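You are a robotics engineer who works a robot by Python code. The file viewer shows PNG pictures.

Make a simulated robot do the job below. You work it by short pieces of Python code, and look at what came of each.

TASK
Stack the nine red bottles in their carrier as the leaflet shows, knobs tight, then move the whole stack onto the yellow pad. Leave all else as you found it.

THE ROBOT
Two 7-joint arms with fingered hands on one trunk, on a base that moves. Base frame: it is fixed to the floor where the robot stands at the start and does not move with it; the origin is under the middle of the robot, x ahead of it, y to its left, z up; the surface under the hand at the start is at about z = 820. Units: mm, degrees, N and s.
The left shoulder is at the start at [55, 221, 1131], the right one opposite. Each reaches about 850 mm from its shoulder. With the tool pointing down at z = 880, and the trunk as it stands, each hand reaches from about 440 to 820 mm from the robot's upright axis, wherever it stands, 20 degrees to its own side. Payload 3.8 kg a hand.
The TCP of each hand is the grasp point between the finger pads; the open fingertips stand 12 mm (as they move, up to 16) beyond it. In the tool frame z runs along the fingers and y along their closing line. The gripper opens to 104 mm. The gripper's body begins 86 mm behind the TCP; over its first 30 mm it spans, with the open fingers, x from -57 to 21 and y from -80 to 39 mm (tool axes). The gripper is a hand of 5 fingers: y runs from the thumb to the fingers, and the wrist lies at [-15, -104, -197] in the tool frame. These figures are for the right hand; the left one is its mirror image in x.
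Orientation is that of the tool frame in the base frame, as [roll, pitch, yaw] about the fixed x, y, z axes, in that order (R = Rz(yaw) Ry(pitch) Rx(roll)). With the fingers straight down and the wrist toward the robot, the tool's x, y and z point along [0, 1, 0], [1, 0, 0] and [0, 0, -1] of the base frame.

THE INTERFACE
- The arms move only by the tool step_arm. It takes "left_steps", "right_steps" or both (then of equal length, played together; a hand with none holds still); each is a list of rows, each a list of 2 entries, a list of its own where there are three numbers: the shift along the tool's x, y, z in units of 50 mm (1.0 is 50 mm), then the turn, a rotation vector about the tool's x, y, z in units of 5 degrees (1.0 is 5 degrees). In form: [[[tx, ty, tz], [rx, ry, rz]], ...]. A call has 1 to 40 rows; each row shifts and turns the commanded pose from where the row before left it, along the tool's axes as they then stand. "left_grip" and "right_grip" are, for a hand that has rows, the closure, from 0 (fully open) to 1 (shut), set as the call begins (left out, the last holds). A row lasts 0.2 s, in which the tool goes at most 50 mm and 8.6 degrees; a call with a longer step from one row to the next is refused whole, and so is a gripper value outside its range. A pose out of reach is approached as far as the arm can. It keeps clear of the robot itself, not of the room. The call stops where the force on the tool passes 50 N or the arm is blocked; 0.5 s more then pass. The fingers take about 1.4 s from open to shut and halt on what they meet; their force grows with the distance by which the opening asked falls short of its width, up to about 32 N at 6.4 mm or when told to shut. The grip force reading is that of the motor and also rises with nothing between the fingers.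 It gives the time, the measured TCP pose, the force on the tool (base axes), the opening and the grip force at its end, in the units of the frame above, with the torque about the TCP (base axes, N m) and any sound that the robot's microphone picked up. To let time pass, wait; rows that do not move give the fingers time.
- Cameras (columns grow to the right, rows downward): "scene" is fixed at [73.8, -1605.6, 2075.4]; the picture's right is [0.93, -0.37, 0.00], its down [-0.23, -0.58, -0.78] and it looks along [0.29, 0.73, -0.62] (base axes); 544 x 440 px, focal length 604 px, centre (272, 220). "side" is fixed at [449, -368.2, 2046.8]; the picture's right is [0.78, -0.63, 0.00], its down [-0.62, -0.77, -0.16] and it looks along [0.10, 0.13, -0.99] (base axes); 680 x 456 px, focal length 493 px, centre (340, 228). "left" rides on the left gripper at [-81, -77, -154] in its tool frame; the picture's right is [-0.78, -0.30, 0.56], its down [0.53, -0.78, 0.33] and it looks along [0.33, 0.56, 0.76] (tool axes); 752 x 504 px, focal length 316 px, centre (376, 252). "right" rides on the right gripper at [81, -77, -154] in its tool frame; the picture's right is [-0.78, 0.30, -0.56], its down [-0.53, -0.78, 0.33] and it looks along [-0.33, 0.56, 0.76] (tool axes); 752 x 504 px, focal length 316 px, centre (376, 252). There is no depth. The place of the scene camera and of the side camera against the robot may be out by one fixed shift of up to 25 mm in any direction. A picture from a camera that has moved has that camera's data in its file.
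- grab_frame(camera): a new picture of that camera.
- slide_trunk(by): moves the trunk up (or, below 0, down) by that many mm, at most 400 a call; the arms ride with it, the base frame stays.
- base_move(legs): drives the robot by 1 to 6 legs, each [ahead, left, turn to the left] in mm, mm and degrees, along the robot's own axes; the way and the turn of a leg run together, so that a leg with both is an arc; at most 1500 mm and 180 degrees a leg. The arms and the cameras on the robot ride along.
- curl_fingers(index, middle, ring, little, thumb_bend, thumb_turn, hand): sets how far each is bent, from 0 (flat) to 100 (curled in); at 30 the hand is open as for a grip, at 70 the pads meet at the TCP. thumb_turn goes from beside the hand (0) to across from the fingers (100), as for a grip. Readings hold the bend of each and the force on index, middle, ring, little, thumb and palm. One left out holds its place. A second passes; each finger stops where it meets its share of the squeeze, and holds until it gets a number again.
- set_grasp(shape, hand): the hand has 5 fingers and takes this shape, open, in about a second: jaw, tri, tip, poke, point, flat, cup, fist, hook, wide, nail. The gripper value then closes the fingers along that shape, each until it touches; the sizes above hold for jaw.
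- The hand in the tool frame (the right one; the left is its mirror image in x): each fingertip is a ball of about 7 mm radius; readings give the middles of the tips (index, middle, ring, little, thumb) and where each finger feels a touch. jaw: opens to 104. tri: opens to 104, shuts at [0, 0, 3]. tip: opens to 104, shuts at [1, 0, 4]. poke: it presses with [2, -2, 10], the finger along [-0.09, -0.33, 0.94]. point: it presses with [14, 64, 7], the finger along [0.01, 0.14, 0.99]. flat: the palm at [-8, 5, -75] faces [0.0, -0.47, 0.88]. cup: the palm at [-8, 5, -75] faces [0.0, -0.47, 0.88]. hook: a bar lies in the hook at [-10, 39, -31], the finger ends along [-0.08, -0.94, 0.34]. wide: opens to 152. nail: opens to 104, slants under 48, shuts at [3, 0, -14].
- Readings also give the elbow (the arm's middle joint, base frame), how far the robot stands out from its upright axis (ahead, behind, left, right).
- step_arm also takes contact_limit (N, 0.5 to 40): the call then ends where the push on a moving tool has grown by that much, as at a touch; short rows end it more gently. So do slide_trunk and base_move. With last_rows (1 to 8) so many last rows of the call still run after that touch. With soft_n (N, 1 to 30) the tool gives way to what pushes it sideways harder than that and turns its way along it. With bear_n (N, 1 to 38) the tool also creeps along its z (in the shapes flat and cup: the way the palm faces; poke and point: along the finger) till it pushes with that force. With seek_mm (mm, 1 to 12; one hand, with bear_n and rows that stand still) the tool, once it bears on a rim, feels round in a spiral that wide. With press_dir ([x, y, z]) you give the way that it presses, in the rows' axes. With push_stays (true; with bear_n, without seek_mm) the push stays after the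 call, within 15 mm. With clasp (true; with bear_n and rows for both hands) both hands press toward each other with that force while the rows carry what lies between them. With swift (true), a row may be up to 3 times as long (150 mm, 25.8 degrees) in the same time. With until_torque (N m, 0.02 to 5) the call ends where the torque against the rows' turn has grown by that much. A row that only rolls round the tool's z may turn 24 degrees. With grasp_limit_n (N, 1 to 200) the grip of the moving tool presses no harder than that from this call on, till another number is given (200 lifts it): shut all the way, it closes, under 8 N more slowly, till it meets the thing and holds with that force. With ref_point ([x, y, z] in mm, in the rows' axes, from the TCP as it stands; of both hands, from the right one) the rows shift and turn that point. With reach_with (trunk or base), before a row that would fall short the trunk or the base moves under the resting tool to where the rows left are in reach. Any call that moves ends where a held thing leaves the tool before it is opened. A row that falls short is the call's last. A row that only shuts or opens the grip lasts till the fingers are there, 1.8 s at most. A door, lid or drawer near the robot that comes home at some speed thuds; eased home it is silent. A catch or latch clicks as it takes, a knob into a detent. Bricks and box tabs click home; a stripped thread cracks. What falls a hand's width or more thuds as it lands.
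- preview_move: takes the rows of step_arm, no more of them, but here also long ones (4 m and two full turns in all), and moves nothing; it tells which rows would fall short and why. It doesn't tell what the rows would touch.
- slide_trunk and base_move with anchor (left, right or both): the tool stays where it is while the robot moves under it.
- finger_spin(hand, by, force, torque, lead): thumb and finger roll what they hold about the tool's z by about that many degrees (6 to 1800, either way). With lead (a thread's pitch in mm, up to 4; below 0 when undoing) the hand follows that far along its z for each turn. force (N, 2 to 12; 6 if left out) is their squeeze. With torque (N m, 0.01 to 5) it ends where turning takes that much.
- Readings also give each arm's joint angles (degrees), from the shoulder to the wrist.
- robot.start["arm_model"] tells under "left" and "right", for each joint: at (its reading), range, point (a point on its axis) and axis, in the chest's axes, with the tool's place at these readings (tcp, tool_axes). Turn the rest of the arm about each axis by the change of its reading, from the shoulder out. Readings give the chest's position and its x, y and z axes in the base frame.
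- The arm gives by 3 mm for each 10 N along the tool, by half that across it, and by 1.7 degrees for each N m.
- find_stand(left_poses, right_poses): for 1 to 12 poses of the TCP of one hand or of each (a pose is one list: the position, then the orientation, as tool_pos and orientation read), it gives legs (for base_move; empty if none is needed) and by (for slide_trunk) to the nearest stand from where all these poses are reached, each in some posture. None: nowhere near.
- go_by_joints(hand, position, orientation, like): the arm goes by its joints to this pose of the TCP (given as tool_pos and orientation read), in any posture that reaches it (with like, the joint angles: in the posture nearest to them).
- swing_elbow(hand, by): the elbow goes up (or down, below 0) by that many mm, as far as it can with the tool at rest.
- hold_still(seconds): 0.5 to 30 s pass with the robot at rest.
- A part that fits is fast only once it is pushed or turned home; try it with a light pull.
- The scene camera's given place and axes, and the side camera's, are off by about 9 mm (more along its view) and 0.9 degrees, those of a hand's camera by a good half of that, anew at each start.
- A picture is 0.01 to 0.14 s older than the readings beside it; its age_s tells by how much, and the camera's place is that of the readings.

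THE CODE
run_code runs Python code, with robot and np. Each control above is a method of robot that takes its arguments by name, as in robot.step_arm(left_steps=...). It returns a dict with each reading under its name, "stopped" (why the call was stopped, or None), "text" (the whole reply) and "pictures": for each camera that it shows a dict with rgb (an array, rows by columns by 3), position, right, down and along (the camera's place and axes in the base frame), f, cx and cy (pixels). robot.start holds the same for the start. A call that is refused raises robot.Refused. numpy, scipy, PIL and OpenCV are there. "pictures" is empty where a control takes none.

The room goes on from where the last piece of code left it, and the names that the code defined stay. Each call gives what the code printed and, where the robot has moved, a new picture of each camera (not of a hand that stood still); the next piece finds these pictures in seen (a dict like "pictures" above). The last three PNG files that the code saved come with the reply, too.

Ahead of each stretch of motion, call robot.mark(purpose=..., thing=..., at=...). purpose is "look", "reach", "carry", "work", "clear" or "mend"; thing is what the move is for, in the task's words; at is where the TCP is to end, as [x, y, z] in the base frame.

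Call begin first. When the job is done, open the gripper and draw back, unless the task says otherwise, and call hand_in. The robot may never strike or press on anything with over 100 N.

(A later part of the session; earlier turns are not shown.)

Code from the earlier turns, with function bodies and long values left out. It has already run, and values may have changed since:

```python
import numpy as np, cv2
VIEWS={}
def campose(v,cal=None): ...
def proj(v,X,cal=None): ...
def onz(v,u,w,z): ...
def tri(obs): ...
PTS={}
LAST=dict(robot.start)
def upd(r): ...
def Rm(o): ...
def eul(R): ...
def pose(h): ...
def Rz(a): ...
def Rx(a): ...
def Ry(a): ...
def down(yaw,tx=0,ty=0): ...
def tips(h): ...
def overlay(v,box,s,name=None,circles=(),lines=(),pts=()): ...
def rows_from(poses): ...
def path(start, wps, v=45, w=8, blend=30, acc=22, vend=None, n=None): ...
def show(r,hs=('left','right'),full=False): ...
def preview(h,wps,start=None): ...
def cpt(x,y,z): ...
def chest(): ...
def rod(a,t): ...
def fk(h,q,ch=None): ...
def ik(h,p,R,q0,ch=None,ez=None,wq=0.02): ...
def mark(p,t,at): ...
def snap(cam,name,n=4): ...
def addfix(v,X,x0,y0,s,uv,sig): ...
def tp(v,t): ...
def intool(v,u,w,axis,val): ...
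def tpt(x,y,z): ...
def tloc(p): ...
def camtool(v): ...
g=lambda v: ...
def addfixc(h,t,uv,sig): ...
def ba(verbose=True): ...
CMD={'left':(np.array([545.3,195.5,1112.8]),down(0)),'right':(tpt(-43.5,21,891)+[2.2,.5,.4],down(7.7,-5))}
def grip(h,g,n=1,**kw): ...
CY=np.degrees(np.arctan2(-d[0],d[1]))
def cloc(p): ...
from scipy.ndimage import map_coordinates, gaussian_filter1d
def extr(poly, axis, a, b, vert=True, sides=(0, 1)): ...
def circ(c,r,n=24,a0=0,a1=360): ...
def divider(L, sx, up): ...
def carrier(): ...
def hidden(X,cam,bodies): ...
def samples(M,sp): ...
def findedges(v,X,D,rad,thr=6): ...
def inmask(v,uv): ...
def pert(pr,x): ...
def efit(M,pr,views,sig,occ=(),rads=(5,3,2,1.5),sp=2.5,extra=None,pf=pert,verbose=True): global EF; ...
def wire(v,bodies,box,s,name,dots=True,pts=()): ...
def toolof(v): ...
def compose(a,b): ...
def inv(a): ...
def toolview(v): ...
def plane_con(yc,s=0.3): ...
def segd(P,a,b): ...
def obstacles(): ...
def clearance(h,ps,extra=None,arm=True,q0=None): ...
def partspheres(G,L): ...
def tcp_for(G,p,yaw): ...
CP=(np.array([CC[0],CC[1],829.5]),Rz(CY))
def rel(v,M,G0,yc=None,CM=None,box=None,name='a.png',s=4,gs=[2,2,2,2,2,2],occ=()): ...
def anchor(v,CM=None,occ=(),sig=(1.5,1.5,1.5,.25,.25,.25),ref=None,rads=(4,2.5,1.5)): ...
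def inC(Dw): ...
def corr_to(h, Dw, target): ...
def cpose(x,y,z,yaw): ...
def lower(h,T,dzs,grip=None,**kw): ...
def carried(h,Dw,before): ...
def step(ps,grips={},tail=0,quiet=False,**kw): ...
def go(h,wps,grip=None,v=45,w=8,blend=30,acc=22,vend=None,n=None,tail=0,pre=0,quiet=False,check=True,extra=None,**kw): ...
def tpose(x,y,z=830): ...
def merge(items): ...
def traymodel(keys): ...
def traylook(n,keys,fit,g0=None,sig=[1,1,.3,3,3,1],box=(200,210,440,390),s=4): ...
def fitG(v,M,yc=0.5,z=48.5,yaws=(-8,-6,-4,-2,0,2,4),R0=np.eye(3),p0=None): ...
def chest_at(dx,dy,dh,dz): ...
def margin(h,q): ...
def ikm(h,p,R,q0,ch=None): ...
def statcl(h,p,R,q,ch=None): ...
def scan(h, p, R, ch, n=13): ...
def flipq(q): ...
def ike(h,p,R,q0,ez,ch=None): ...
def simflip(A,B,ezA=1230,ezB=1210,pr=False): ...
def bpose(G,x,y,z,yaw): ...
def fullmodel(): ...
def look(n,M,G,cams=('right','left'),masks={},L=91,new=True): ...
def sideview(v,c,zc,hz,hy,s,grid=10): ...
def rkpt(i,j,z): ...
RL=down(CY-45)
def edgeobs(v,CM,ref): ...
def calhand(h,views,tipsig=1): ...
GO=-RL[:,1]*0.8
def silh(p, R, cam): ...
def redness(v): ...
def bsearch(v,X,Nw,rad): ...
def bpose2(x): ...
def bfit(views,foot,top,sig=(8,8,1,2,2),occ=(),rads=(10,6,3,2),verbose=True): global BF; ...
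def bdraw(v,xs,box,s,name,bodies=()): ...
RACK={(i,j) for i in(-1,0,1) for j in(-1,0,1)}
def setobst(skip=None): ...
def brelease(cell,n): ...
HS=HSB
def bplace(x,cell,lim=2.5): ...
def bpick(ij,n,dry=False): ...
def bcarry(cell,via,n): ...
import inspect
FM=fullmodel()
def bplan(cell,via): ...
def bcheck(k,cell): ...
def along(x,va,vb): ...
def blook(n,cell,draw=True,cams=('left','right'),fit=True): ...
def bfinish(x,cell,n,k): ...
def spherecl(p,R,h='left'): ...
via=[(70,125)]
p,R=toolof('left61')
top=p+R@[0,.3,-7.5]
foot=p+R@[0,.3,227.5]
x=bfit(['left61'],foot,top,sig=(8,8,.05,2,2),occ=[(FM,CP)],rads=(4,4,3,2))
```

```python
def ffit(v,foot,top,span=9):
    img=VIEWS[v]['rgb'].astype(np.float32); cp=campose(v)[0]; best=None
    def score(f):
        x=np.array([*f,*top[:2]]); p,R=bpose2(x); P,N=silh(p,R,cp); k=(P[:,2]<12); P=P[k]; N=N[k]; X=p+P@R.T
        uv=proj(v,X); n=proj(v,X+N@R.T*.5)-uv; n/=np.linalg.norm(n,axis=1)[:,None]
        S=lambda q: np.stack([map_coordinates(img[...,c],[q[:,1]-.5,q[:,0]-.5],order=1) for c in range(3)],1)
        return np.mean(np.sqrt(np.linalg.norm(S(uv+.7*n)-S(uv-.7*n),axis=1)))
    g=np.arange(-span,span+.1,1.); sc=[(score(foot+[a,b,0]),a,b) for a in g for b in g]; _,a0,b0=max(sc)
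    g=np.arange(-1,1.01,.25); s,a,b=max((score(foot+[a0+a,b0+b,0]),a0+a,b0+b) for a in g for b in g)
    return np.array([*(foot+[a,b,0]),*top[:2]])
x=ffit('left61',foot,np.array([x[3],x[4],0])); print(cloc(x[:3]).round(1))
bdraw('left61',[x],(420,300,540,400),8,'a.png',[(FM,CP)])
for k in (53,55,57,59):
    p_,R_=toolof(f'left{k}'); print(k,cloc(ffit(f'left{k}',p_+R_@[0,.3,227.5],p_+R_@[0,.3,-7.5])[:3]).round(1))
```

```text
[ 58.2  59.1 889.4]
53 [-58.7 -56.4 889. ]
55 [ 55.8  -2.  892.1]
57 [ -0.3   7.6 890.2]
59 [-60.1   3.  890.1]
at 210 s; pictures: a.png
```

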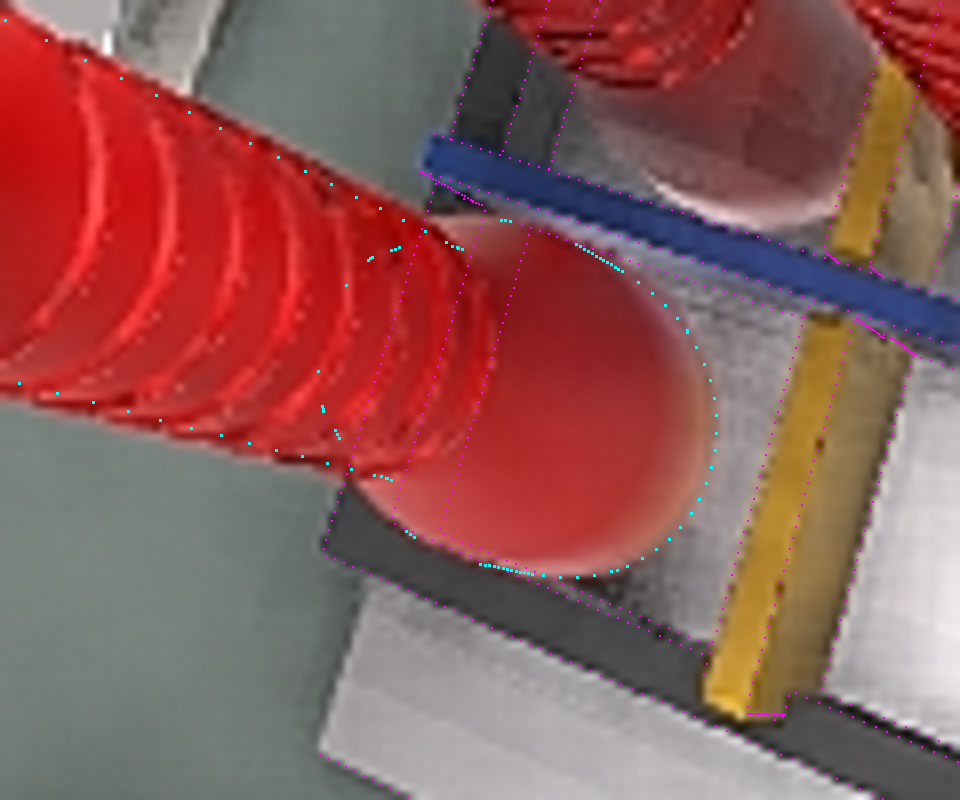

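```python
def blook2(k,cell):
    blook(k,cell,cams=('left',),fit=False); v=f'left{k}'; p,R=toolof(v)
    x=ffit(v,p+R@[0,.3,227.5],p+R@[0,.3,-7.5]); print('foot-cell',(cloc(x[:3])-[60*cell[0],58*cell[1],829.5]).round(1),'tool',cloc(p).round(1))
    bdraw(v,[x],(330,230,650,450),3,'a.png',[(fullmodel(),CP)]); return x
bfinish(x,(1,1),7,62)
bpick((-1,1),8,dry=True)
```

```text
went 62.5 of 59.9 stopped in row 18 (l [0.2, 0.4, -0.2]
left62 seen off by [2.45 0.46 0.89] [ 0.35 -0.35  0.16] n 903
carried along: foot-cell [-1.1 -0.5 -1.2]
{'rodL': (20, 3, 6), 'b01': (20, 12, 3), 'c10': (22, 0, 0), 'c11': (20, 0, 6)}
at 216 s; pictures: scene, left, side
```

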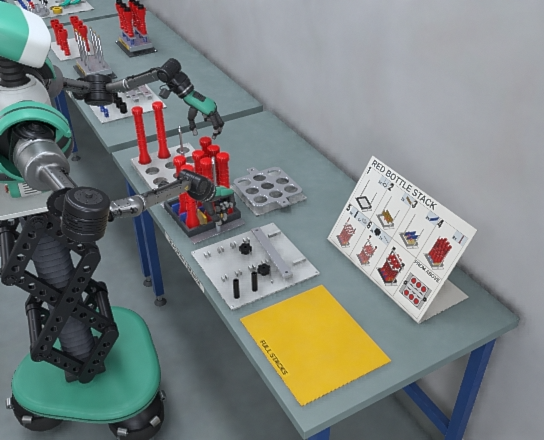

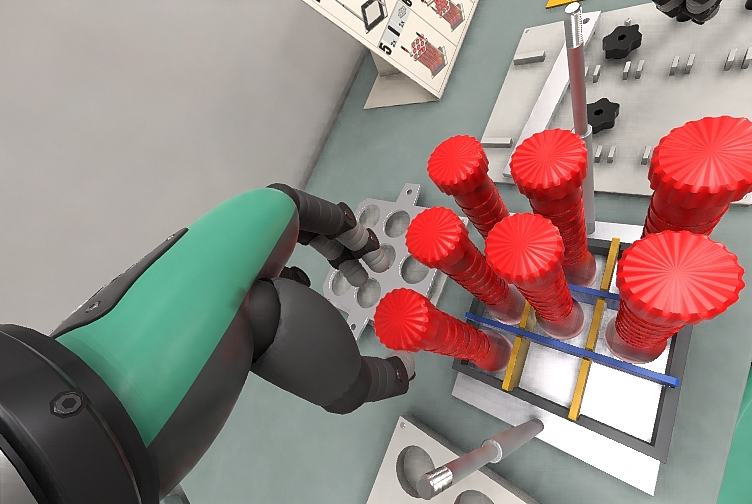

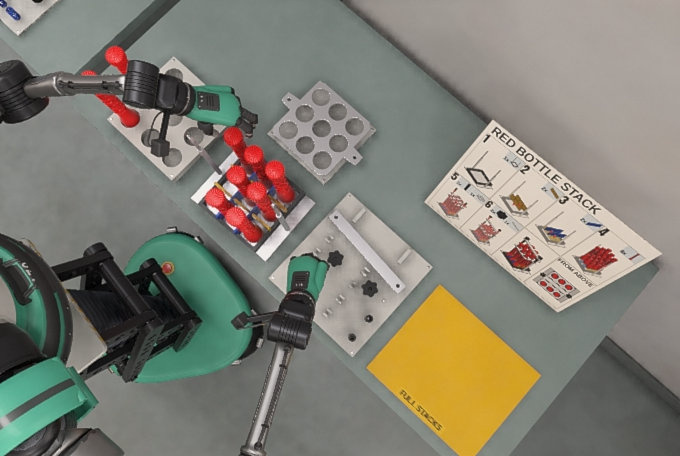

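```python
bpick((-1,1),8)
print(cloc(CMD['left'][0]))
for via in ([(-68,125),(-50,66)],[(-66,130),(-56,62)],[(-62,120),(-48,62)]): print(via,bplan((0,1),via))
```

```text
at bottle None [-3.5  2.4 -1.2] [0.1, 0.0, 0.0, 0.0, 0.0, 0.0]
grip 27.9 [13.5, 14.7, 0.0, 0.0, 28.9, 0.1] [[-6.1, 18.6, 4.9], [8.5, 18.1, 3.7], None, None, [-2.4, -19.2, 3.5]]
[ -41.25  373.98 1056.  ]
[(-68, 125), (-50, 66)] {'rodL': (21, 9, 1), 'b01': (20, 0, 1), 'c10': (41, 13, 26), 'c00': (15, 13, 26), 'c-10': (29, 11, 26), 'c11': (19, 13, 26)}
[(-66, 130), (-56, 62)] {'rodL': (20, 9, 1), 'b01': (20, 0, 1), 'c10': (41, 13, 26), 'c00': (15, 13, 26), 'c-10': (26, 11, 26), 'c11': (19, 13, 26)}
[(-62, 120), (-48, 62)] {'rodL': (16, 9, 1), 'b01': (20, 0, 1), 'c10': (41, 13, 26), 'c00': (15, 13, 26), 'c-10': (27, 11, 26), 'c11': (19, 13, 26)}
at 221 s; pictures: scene, left, side
```

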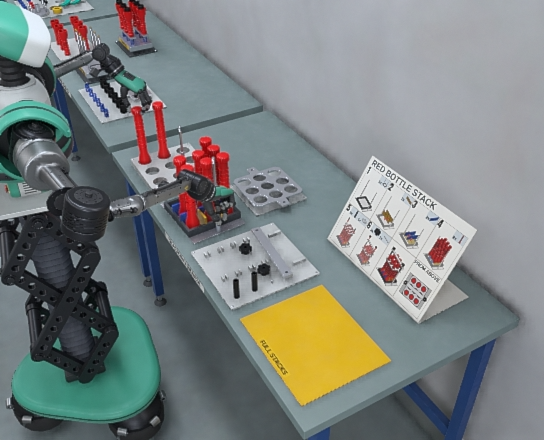

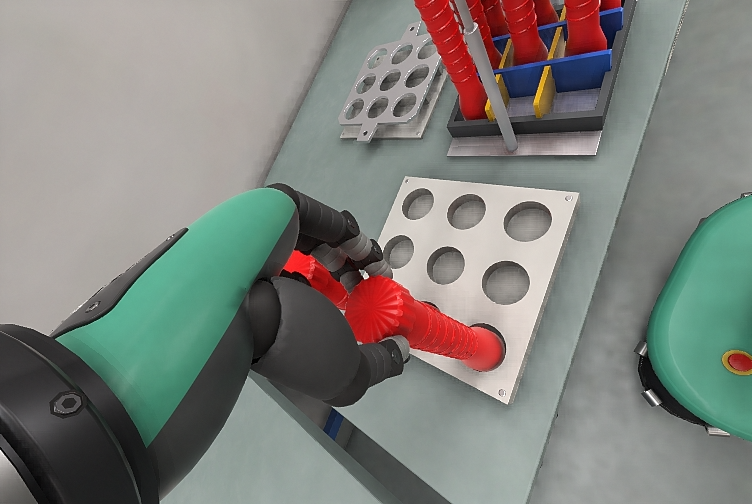

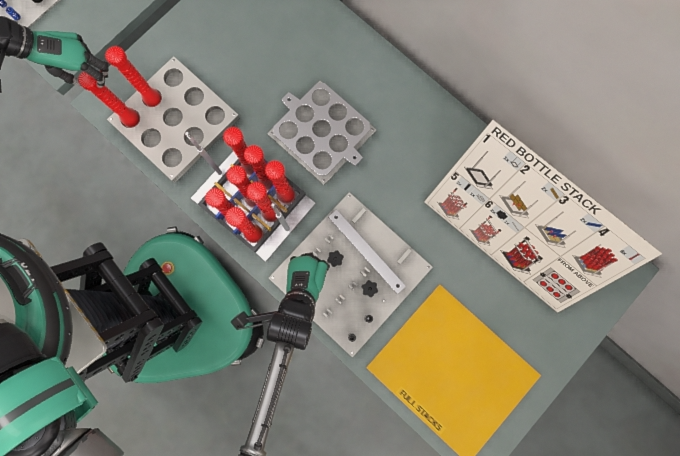

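```python
r=bcarry((0,1),[(-68,125),(-52,66)],8)
x=blook2(63,(0,1))
```

```text
clear {'rodL': (21, 9, 3), 'b01': (20, 0, 1), 'c10': (41, 13, 26), 'c00': (15, 13, 26), 'c-10': (29, 11, 26), 'c11': (19, 13, 26)}
t 225.0 stopped: None
left [456.8, 36.4, 1117.9] [-179.9, 0.0, 55.7] F [-0.6, 0.8, 0.3] T [0.0, 0.0, 0.01] gap 26.4 ff [13.2, 16.1, 0.0, 0.0, 29.4, 0.0] err [ 2.7  1.8 -1.1] rows 14 q [-51 144  52 116  82 -38  50]
left63 seen off by [1.29 1.   1.48] [ 0.35 -0.19 -0.08] n 678
foot-cell [ 3.6  5.4 60. ] tool [   3.1   60.1 1117. ]
at 225 s; pictures: scene, left, side, a.png
```

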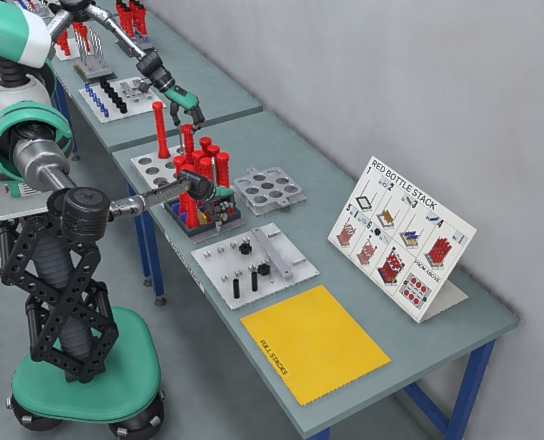

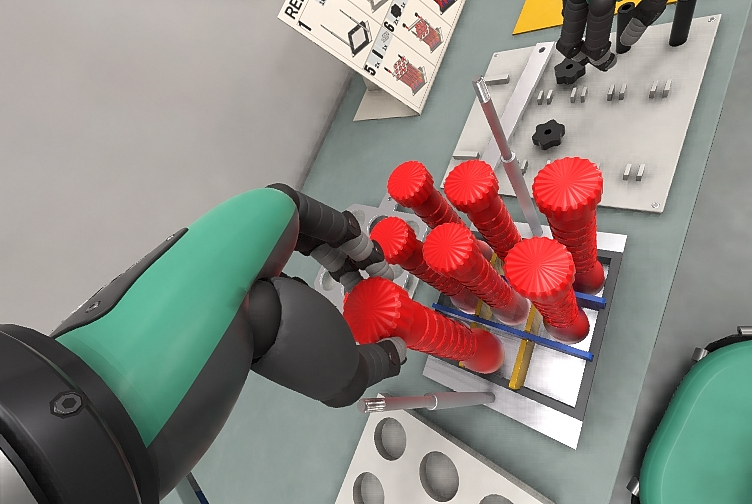

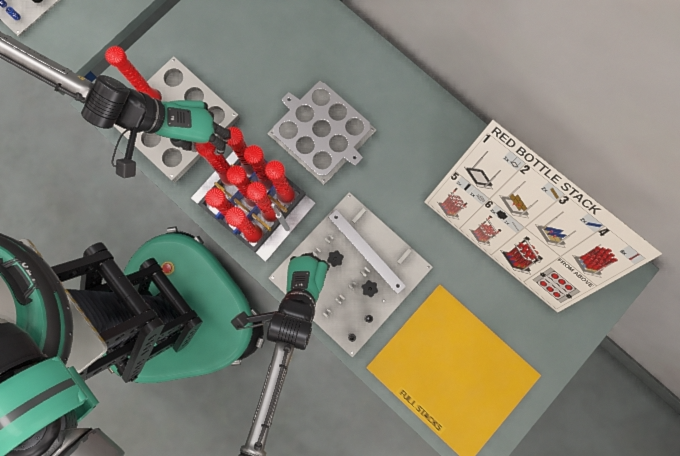

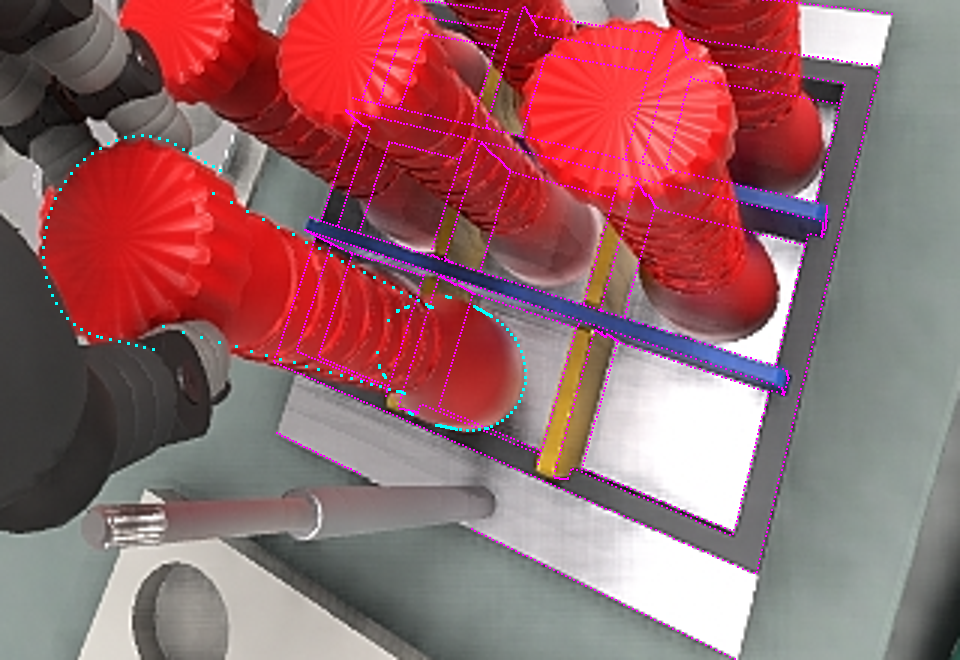

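```python
print(LAST['left_elbow'] if 'left_elbow' in LAST else [k for k in LAST], [j['range'] for j in robot.start['arm_model']['left']['joints']] if 'joints' in robot.start['arm_model']['left'] else robot.start['arm_model']['left'].keys())
def bplace(x,cell,lim=2.5):
    tgt=cpt(60*cell[0],58*cell[1],829.5); h=x[2]-tgt[2]
    T=corr_to('left',bpose2(x),(tgt+[0,0,h],np.eye(3))); R=T[1]; p0=CMD['left'][0]
    ps=[CMD['left'],(p0+(T[0]-p0)*.7-[0,0,.5],R),(T[0]-[0,0,2.5],R)]
    ps+=[(T[0]-[0,0,z],R) for z in list(np.arange(7,h-6,5))+[h-4.5,h-2.5,h-1,h+.3,h+1.6,h+3,h+4]]
    r=step({'left':ps},contact_limit=lim,quiet=True)
    went=T[0][2]-CMD['left'][0][2]; print('went',round(went,1),'of',round(h,1),r['stopped'] and r['stopped'][:20],r['left_ft_force']); return r,abs(went-h)<5 and r['stopped'] is not None
bfinish(x,(0,1),8,64)
print(eul(CMD['left'][1]))
bpick((0,1),9,dry=True)
```

```text
[228.6, 372.9, 1437.0] dict_keys(['at', 'range', 'point', 'axis', 'slides', 'tcp', 'tool_axes'])
went 64.0 of 60.0 None [0.1, -0.4, 0.6]
Traceback (most recent call last):
  File "code109", line 9, in <module>
    bfinish(x,(0,1),8,64)
    ~~~~~~~^^^^^^^^^^^^^^
  File "code99", line 15, in bfinish
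    r,ok=bplace(x,cell); assert ok
                                ^^
AssertionError
at 229 s; pictures: scene, left, side
```

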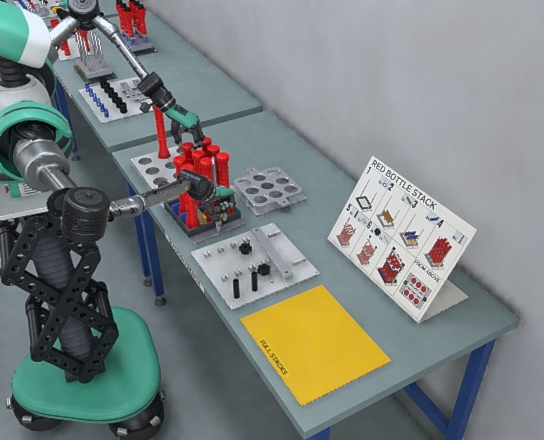

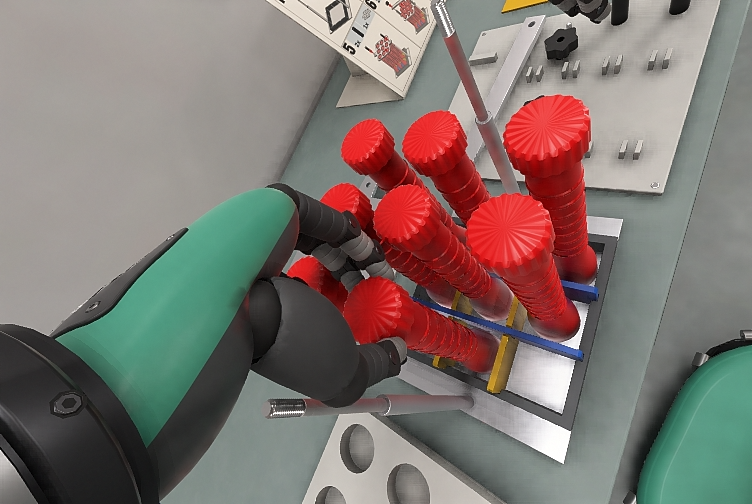

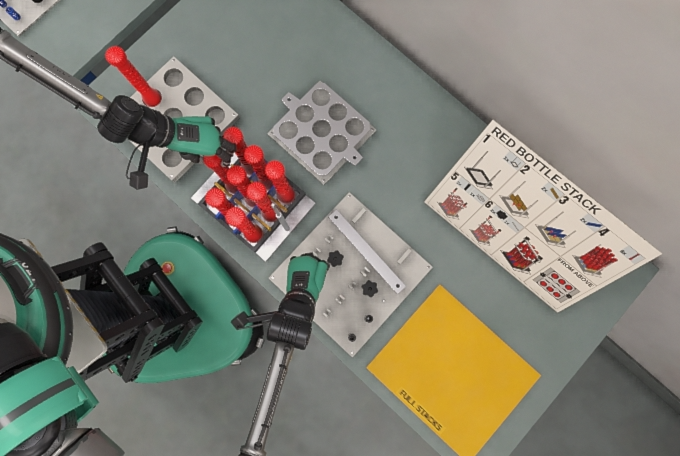

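```python
blook(64,(0,1),cams=('left',),fit=False); xs=along(x,'left63','left64'); print((cloc(xs[:3])-[0,58,829.5]).round(1), cloc(toolof('left64')[0]).round(1))
bdraw('left64',[xs],(240,150,600,450),3,'a.png',[(FM,CP)])
print(robot.start['arm_model']['left']['range'], LAST['left_joint angles'], LAST['left_finger forces'], LAST['left_touch'] if 'left_touch' in LAST else None)
```

```text
left64 seen off by [2.23 0.55 1.4 ] [ 0.39 -0.39  0.07] n 637
[-1.6 -1.6 -2.6] [  -1.3   57.6 1054.4]
[[-66.0, 170.0], [-23.0, 147.0], [-147.0, 147.0], [2.0, 144.0], [-164.0, 164.0], [-115.0, 115.0], [-172.0, 172.0]] [-58.4, 145.8, 48.9, 116.5, 66.2, -33.2, 62.8] [14.0, 17.0, 0.1, 0.0, 29.8, 0.1] [[-7.6, 17.1, 4.2], [9.3, 18.3, 4.0], None, None, [0.6, -18.9, 2.3]]
at 229 s; pictures: a.png
```

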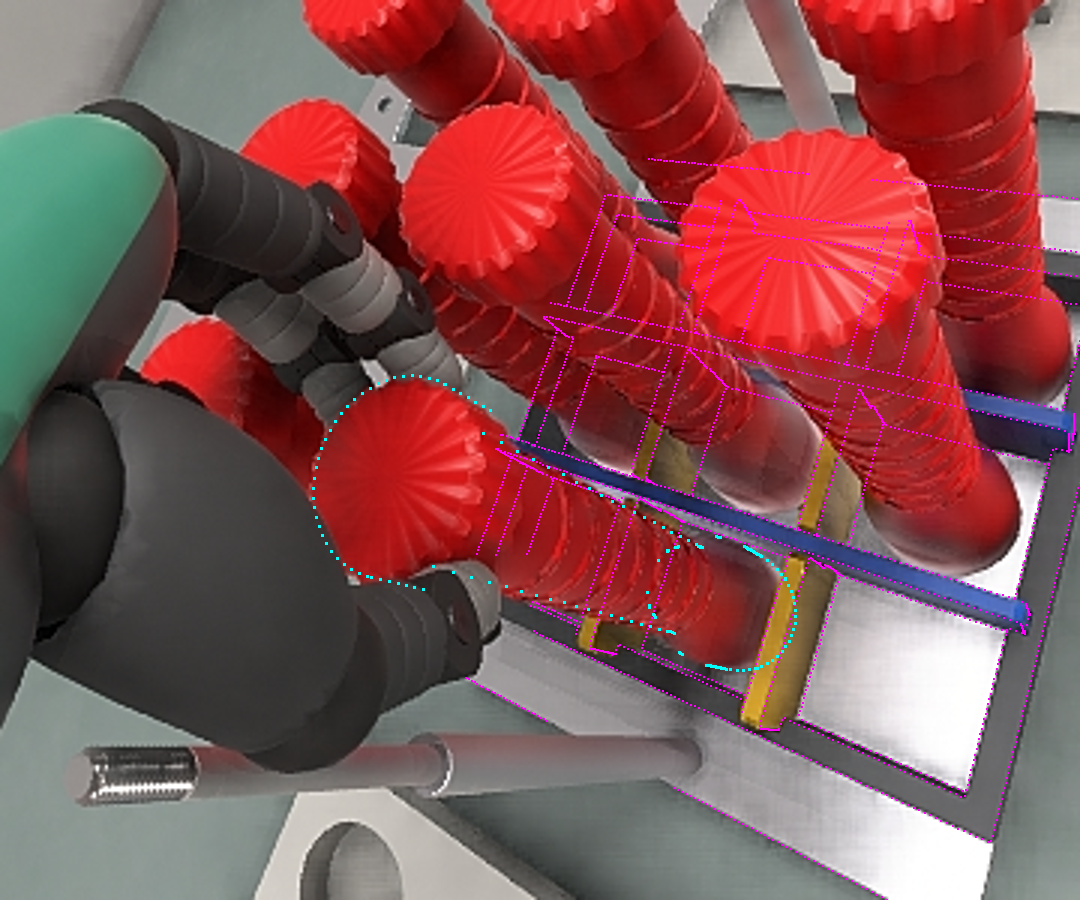

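```python
r=brelease((0,1),8); assert r['stopped'] is None; print(r['left_finger forces'],r['left_ft_force'])
def bpick(ij,n,dry=False):
    tgt=rkpt(*ij,1056)+GO; setobst(skip=ij)
    p0=CMD['left'][0]; a=cloc(p0); b=cloc(tgt)
    def aty(y,z): u=np.clip((y-a[1])/(b[1]-a[1]),0,1); m=p0+(tgt-p0)*u; return np.array([m[0],m[1],z])
    wps=[(aty(a[1]+3,1140),RL),(aty(185,1138),RL),(np.array([tgt[0],tgt[1],1104.]),RL),(tgt,RL)]
    if dry: print(clearance('left',path(CMD['left'],wps,v=46,blend=14,acc=12))); return
    mark('reach',f'red bottle {n}',tgt)
    r=go('left',wps,v=46,blend=14,acc=12,quiet=True,tail=1); print('at bottle',r['stopped'],(pose('left')[0]-tgt).round(1),r['left_finger forces'])
    assert r['stopped'] is None and max(r['left_finger forces'])<1
    r=grip('left',1.0,quiet=True); print('grip',r['left_finger_gap'],r['left_finger forces'],r.get('left_touch'))
    assert 20<r['left_finger_gap']<36
    RACK.discard(ij); setobst()
bpick((0,1),9,dry=True)
```

```text
[0.0, 0.1, 0.0, 0.1, 0.1, 0.1] [0.4, 0.3, 0.5]
{'rodL': (19, 3, 6), 'c10': (35, 0, 1), 'c00': (19, 0, 0), 'c-10': (57, 0, 0), 'c11': (25, 0, 1)}
at 231 s; pictures: scene, left, side
```

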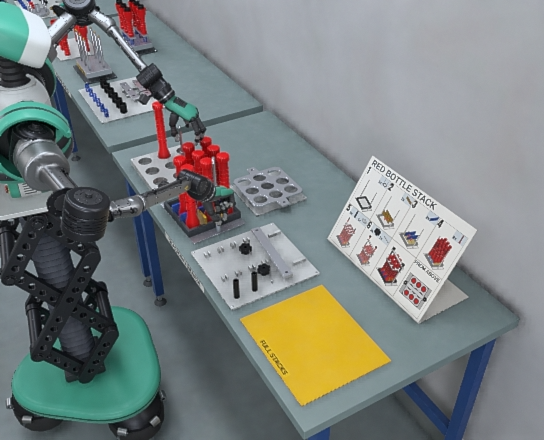

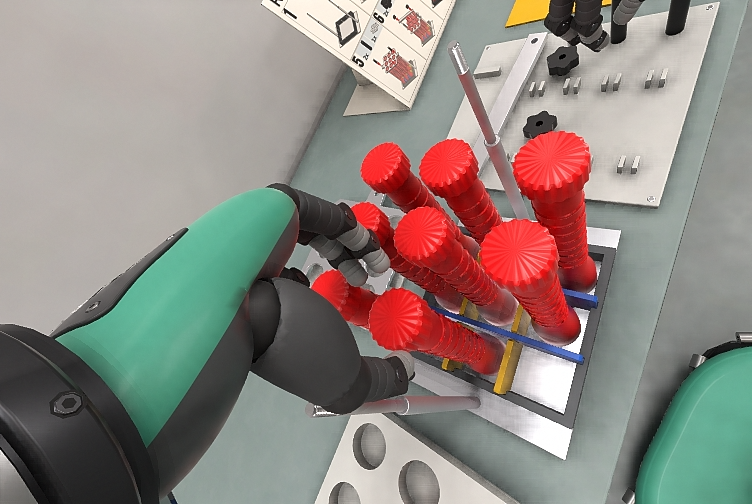

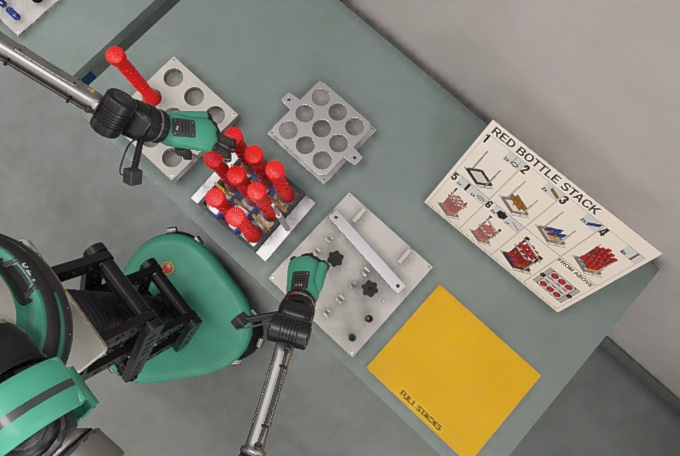

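```python
bpick((0,1),9)
print(LAST['left_joint angles'],LAST['left_elbow'])
via=[(-70,140)]; cl=bplan((-1,1),via); print(cl); assert min(v[0] for v in cl.values())>12
r=bcarry((-1,1),via,9)
x=blook2(65,(-1,1))
```

```text
at bottle None [-0.5  2.3 -1.7] [0.0, 0.0, 0.0, 0.1, 0.0, 0.0]
grip 32.3 [8.8, 9.9, 0.0, 0.1, 18.9, 0.0] [[-7.7, 18.2, 4.2], [7.6, 17.2, 4.0], None, None, [0.3, -20.8, 2.3]]
[-37.0, 87.4, 31.6, 112.6, 96.2, -48.9, -17.4] [37.6, 514.0, 1287.4]
{'rodL': (21, 9, 3), 'c00': (41, 12, 26), 'c-10': (15, 12, 26), 'c01': (19, 12, 26)}
clear {'rodL': (21, 9, 3), 'c00': (41, 12, 26), 'c-10': (15, 12, 26), 'c01': (19, 12, 26)}
t 238.9 stopped: None
left [395.2, 23.2, 1119.4] [180.0, 0.2, 55.5] F [0.3, 0.2, 0.3] T [0.01, -0.01, -0.02] gap 25.7 ff [13.2, 15.0, 0.0, 0.0, 29.9, 0.0] err [ 0.1 -0.3  0.4] rows 13 q [-50 141  55 128  74 -43  63]
left65 seen off by [1.21 0.26 0.43] [0.4  0.12 0.07] n 405
foot-cell [ 2.5  3.6 63. ] tool [ -60.2   59.8 1120. ]
at 239 s; pictures: scene, left, side, a.png
```

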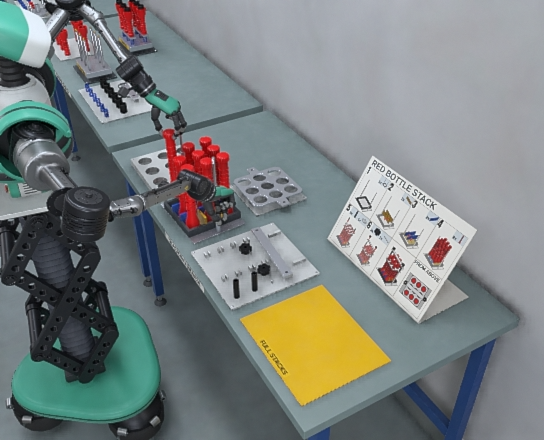

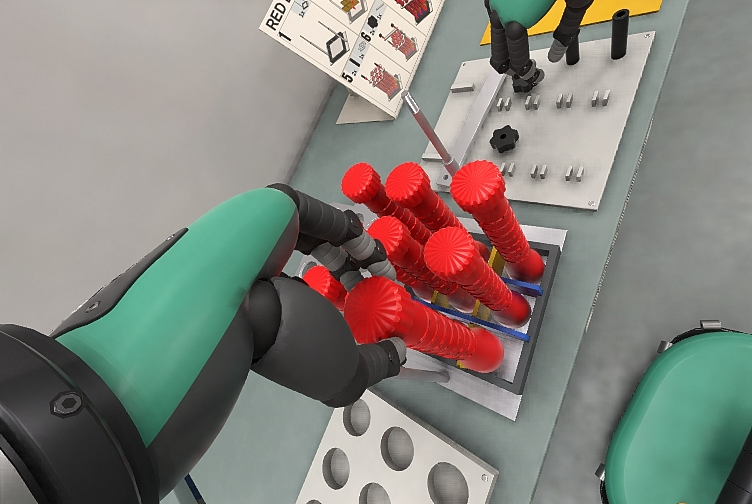

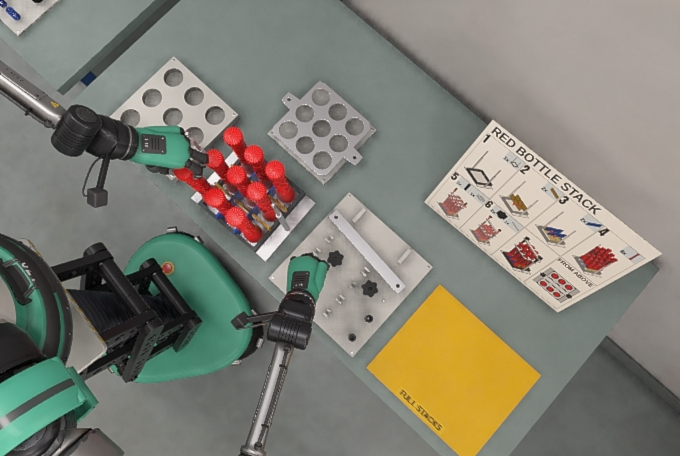

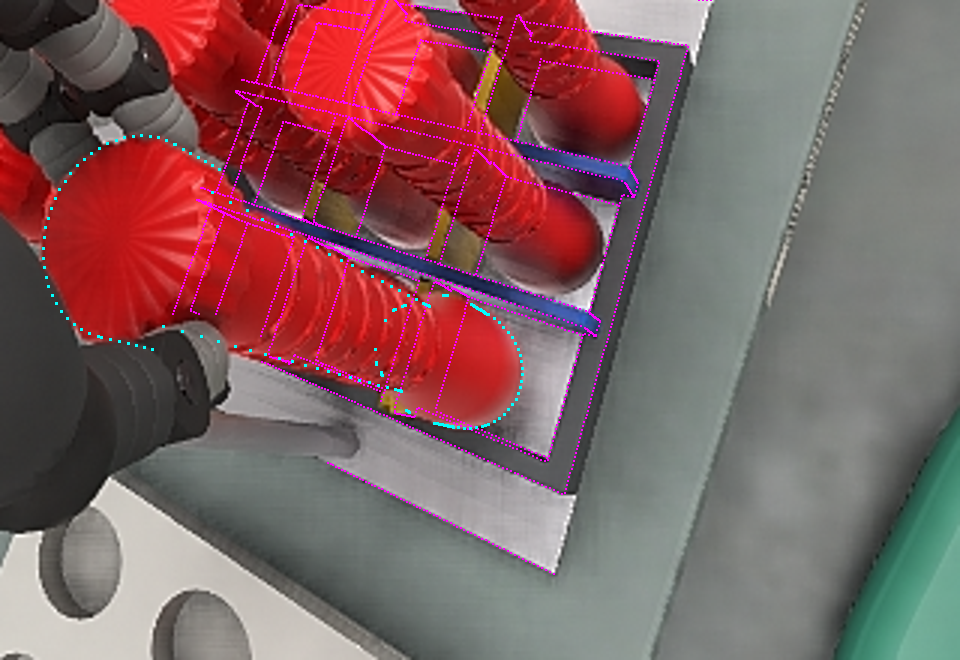

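```python
p,R=toolof('left65'); x=ffit('left65',p+R@[0,.3,226],p+R@[0,.3,-9]); print(cloc(x[:3]).round(1))
r,ok=bplace(x,(-1,1))
blook(66,(-1,1),cams=('left',),fit=False); xs=along(x,'left65','left66'); f=cloc(xs[:3])-[-60,58,829.5]; print(f.round(1), cloc(toolof('left66')[0]).round(1))
assert np.linalg.norm(f[:2])<3 and abs(f[2])<3.5
r=brelease((-1,1),9); print(r['stopped'],r['left_finger forces'],r['left_joint angles'],r['left_elbow'])
```

```text
[-57.7  61.6 894. ]
went 63.5 of 64.5 stopped in row 19 (l [-0.1, 0.9, 1.6]
left66 seen off by [ 0.02 -0.41  0.77] [ 0.45 -0.29  0.1 ] n 449
[ 2.   0.9 -0.5] [ -57.6   58.7 1055. ]
None [0.0, 0.0, 0.1, 0.0, 0.1, 0.0] [-54.2, 142.7, 52.3, 127.9, 64.9, -40.5, 69.3] [228.7, 377.2, 1425.0]
at 245 s; pictures: scene, left, side
```

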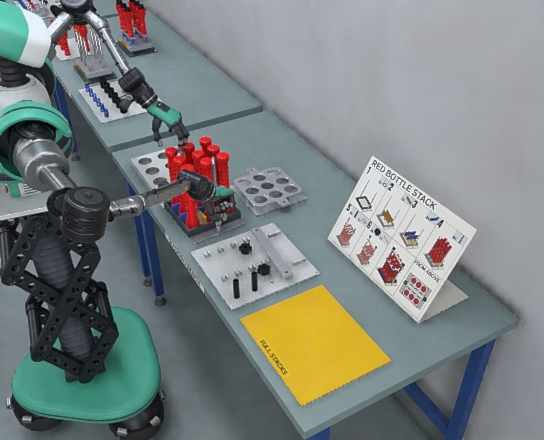

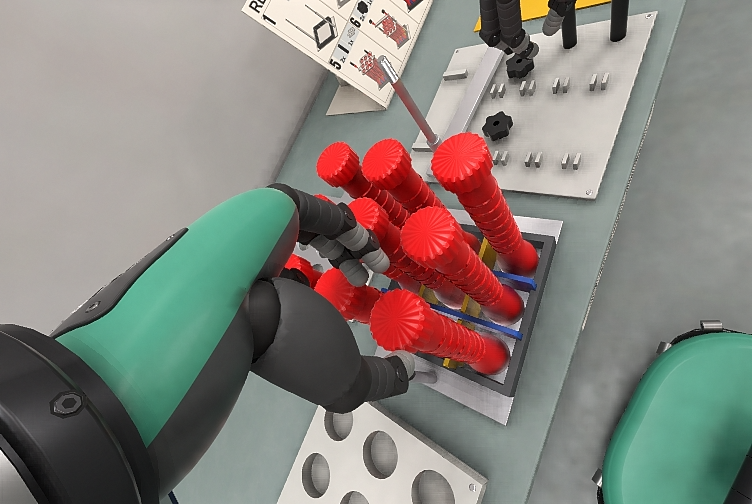

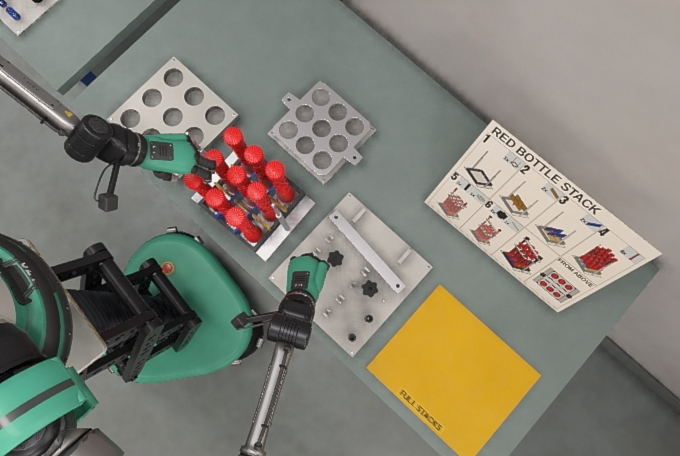

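```python
v=snap('side','side67',8); overlay(v,(415,110,670,320),5,'a.png')
overlay(v,(170,70,390,270),6,'b.png')
v2=snap('scene','scene67',8); overlay(v2,(320,145,490,330),6,'c.png')
print({k:np.round(p,1).tolist() for k,p in PTS.items() if k.startswith(('hp','sl','k','bar','rod'))})
```

```text
{'barL': [596.4, -188.2, 841.4], 'barR': [604.8, -412.3, 841.4], 'hpL': [697.0, 120.5, 857.7], 'hpR': [727.6, -103.3, 857.7], 'k1': [529.4, -267.3, 855.0], 'k2': [546.5, -376.7, 855.0], 'rodL': [443.0, 88.6, 1107.5], 'rodR': [485.1, -132.0, 1107.5], 'sl1': [441.0, -434.1, 894.8], 'sl2': [498.4, -425.5, 894.8]}
at 245 s; pictures: a.png, b.png, c.png
```

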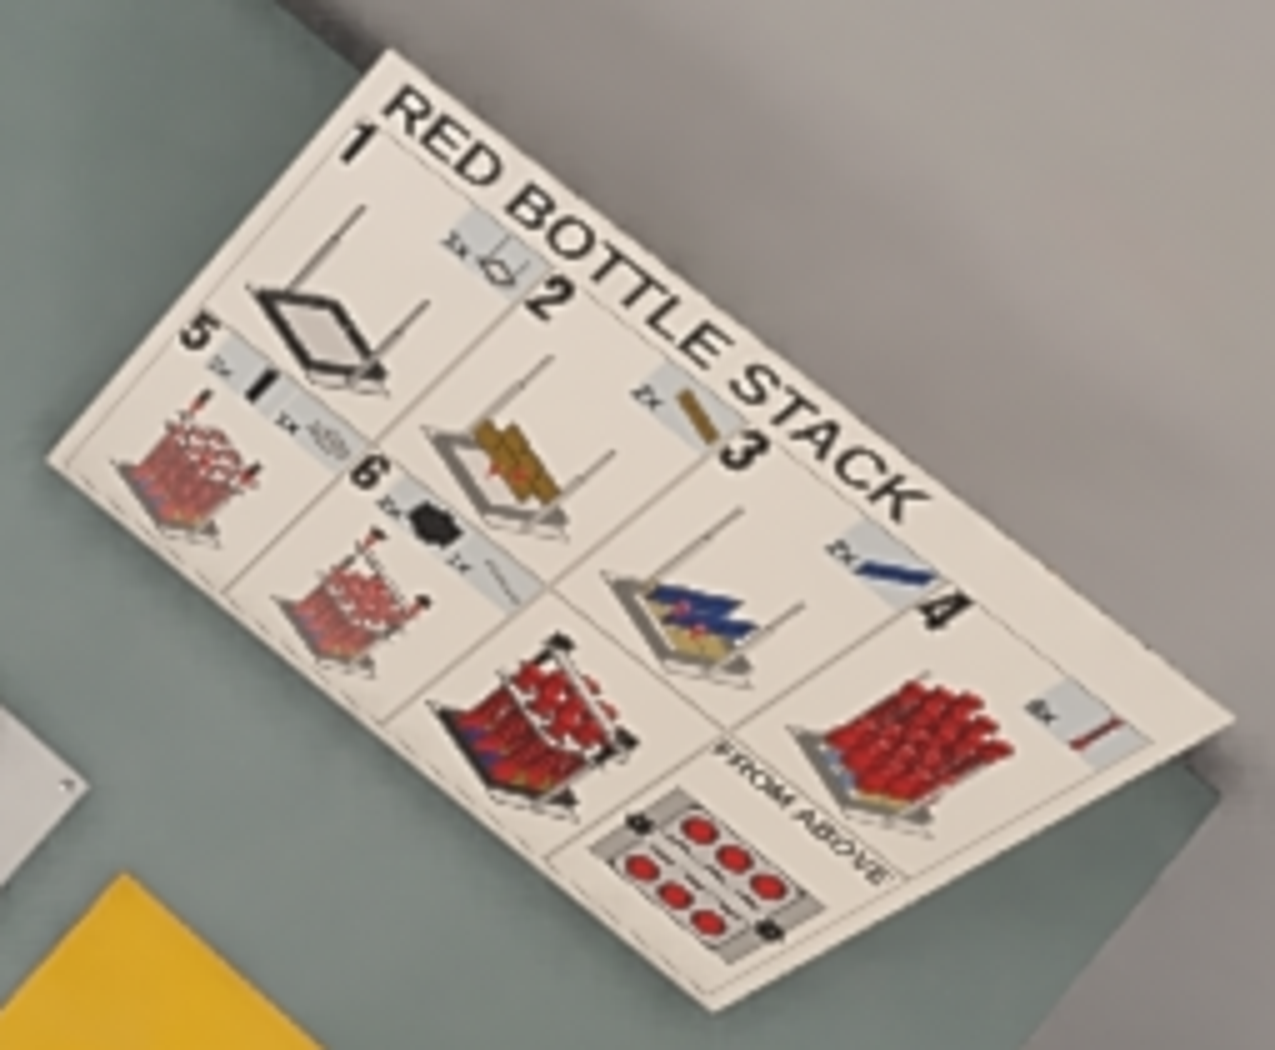

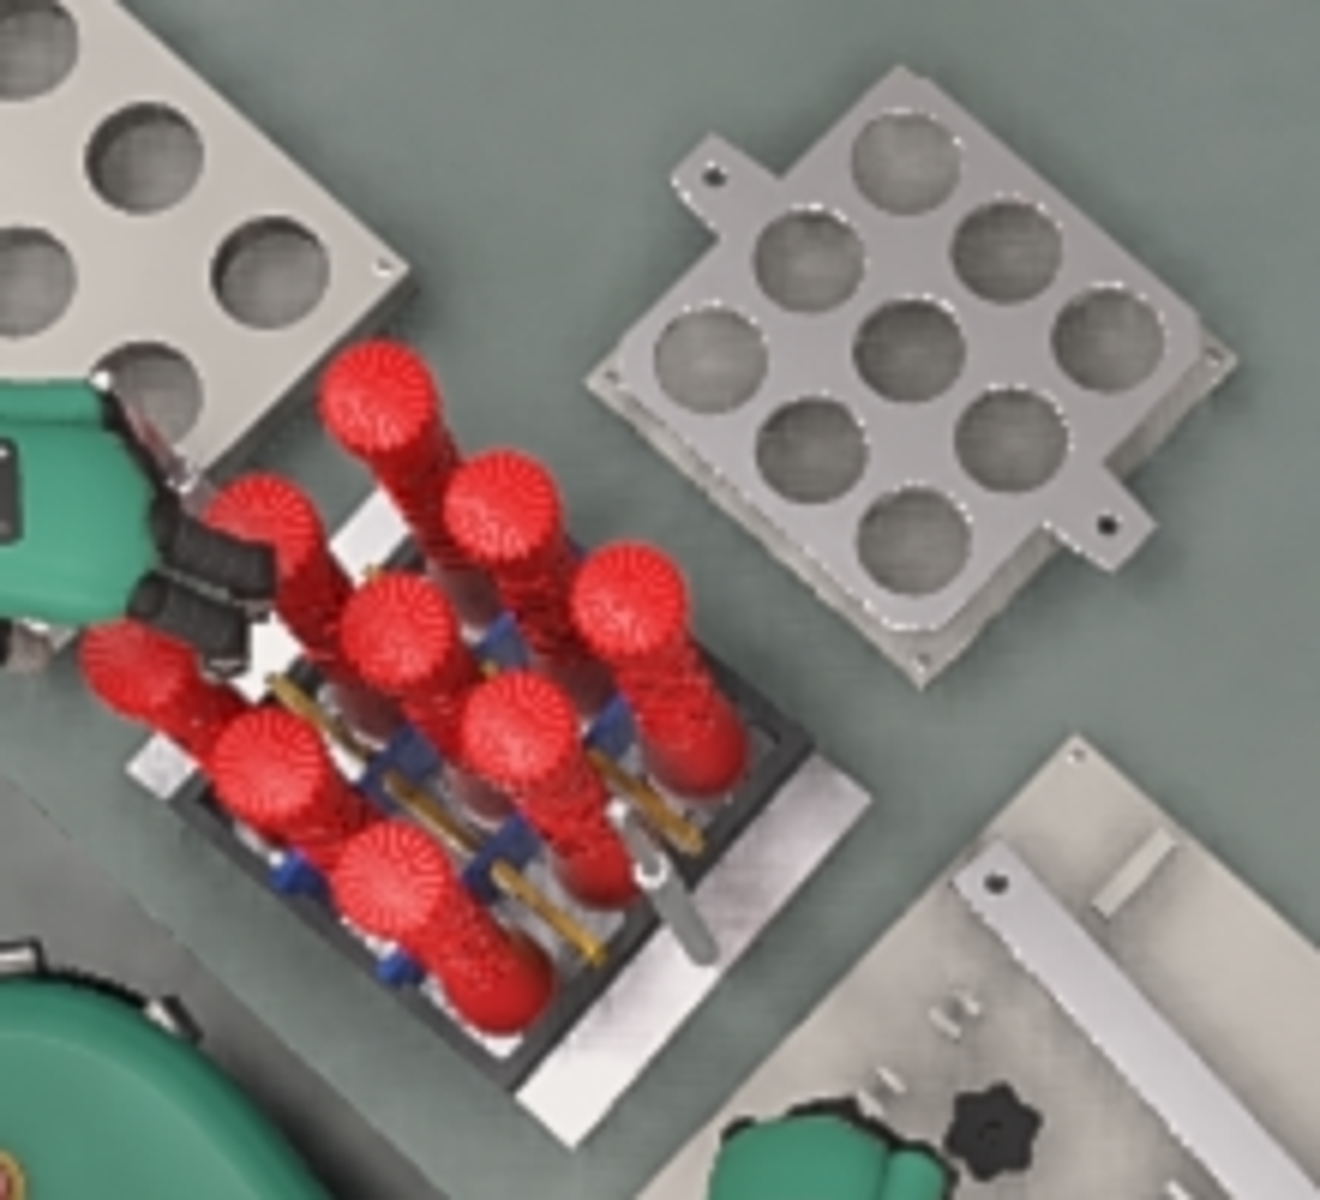

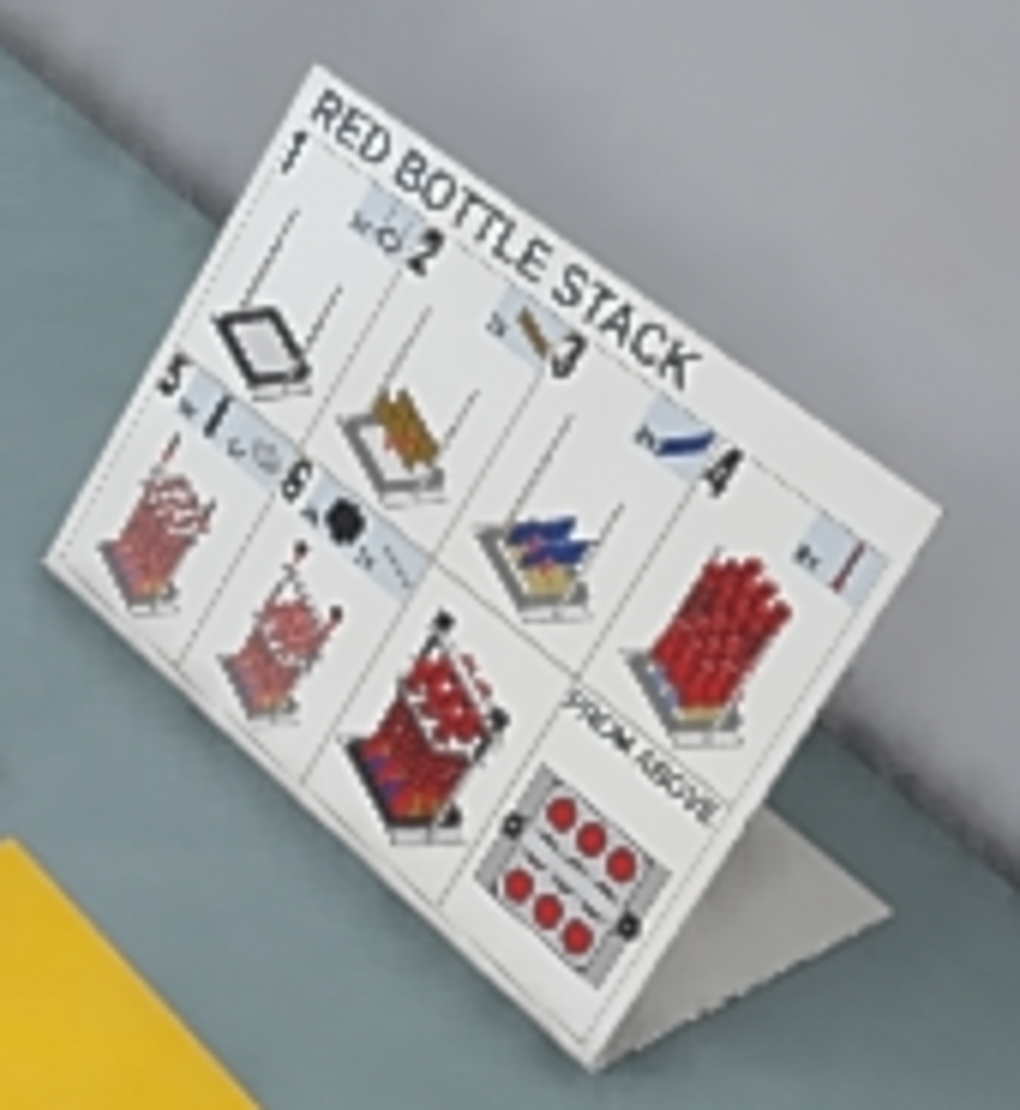

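```python
px=lambda a,b:(170+a/6,70+b/6)
for nm,q,z in [('1,1',(378,397),1064),('1,0',(501,506),1064),('1,-1',(629,597),1064),('0,1',(262,531),1064),('0,0',(398,628),1064),('0,-1',(519,726),1064),('-1,1',(136,664),1064),('-1,0',(270,766),1064),('-1,-1',(391,878),1064),('rodL',(103,380),1107.5),('rodR',(617,808),1107.5)]:
    print(nm,cloc(onz('side67',px(*q),z)).round(1))
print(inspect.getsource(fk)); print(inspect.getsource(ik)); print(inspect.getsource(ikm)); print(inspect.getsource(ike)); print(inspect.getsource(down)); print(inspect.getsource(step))
print({k:LAST[k] for k in LAST if k not in('pictures','text')})
```

```text
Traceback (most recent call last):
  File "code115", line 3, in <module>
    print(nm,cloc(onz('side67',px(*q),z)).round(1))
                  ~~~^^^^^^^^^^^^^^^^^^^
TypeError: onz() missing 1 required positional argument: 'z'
at 245 s; pictures: none, as the robot has not moved
```

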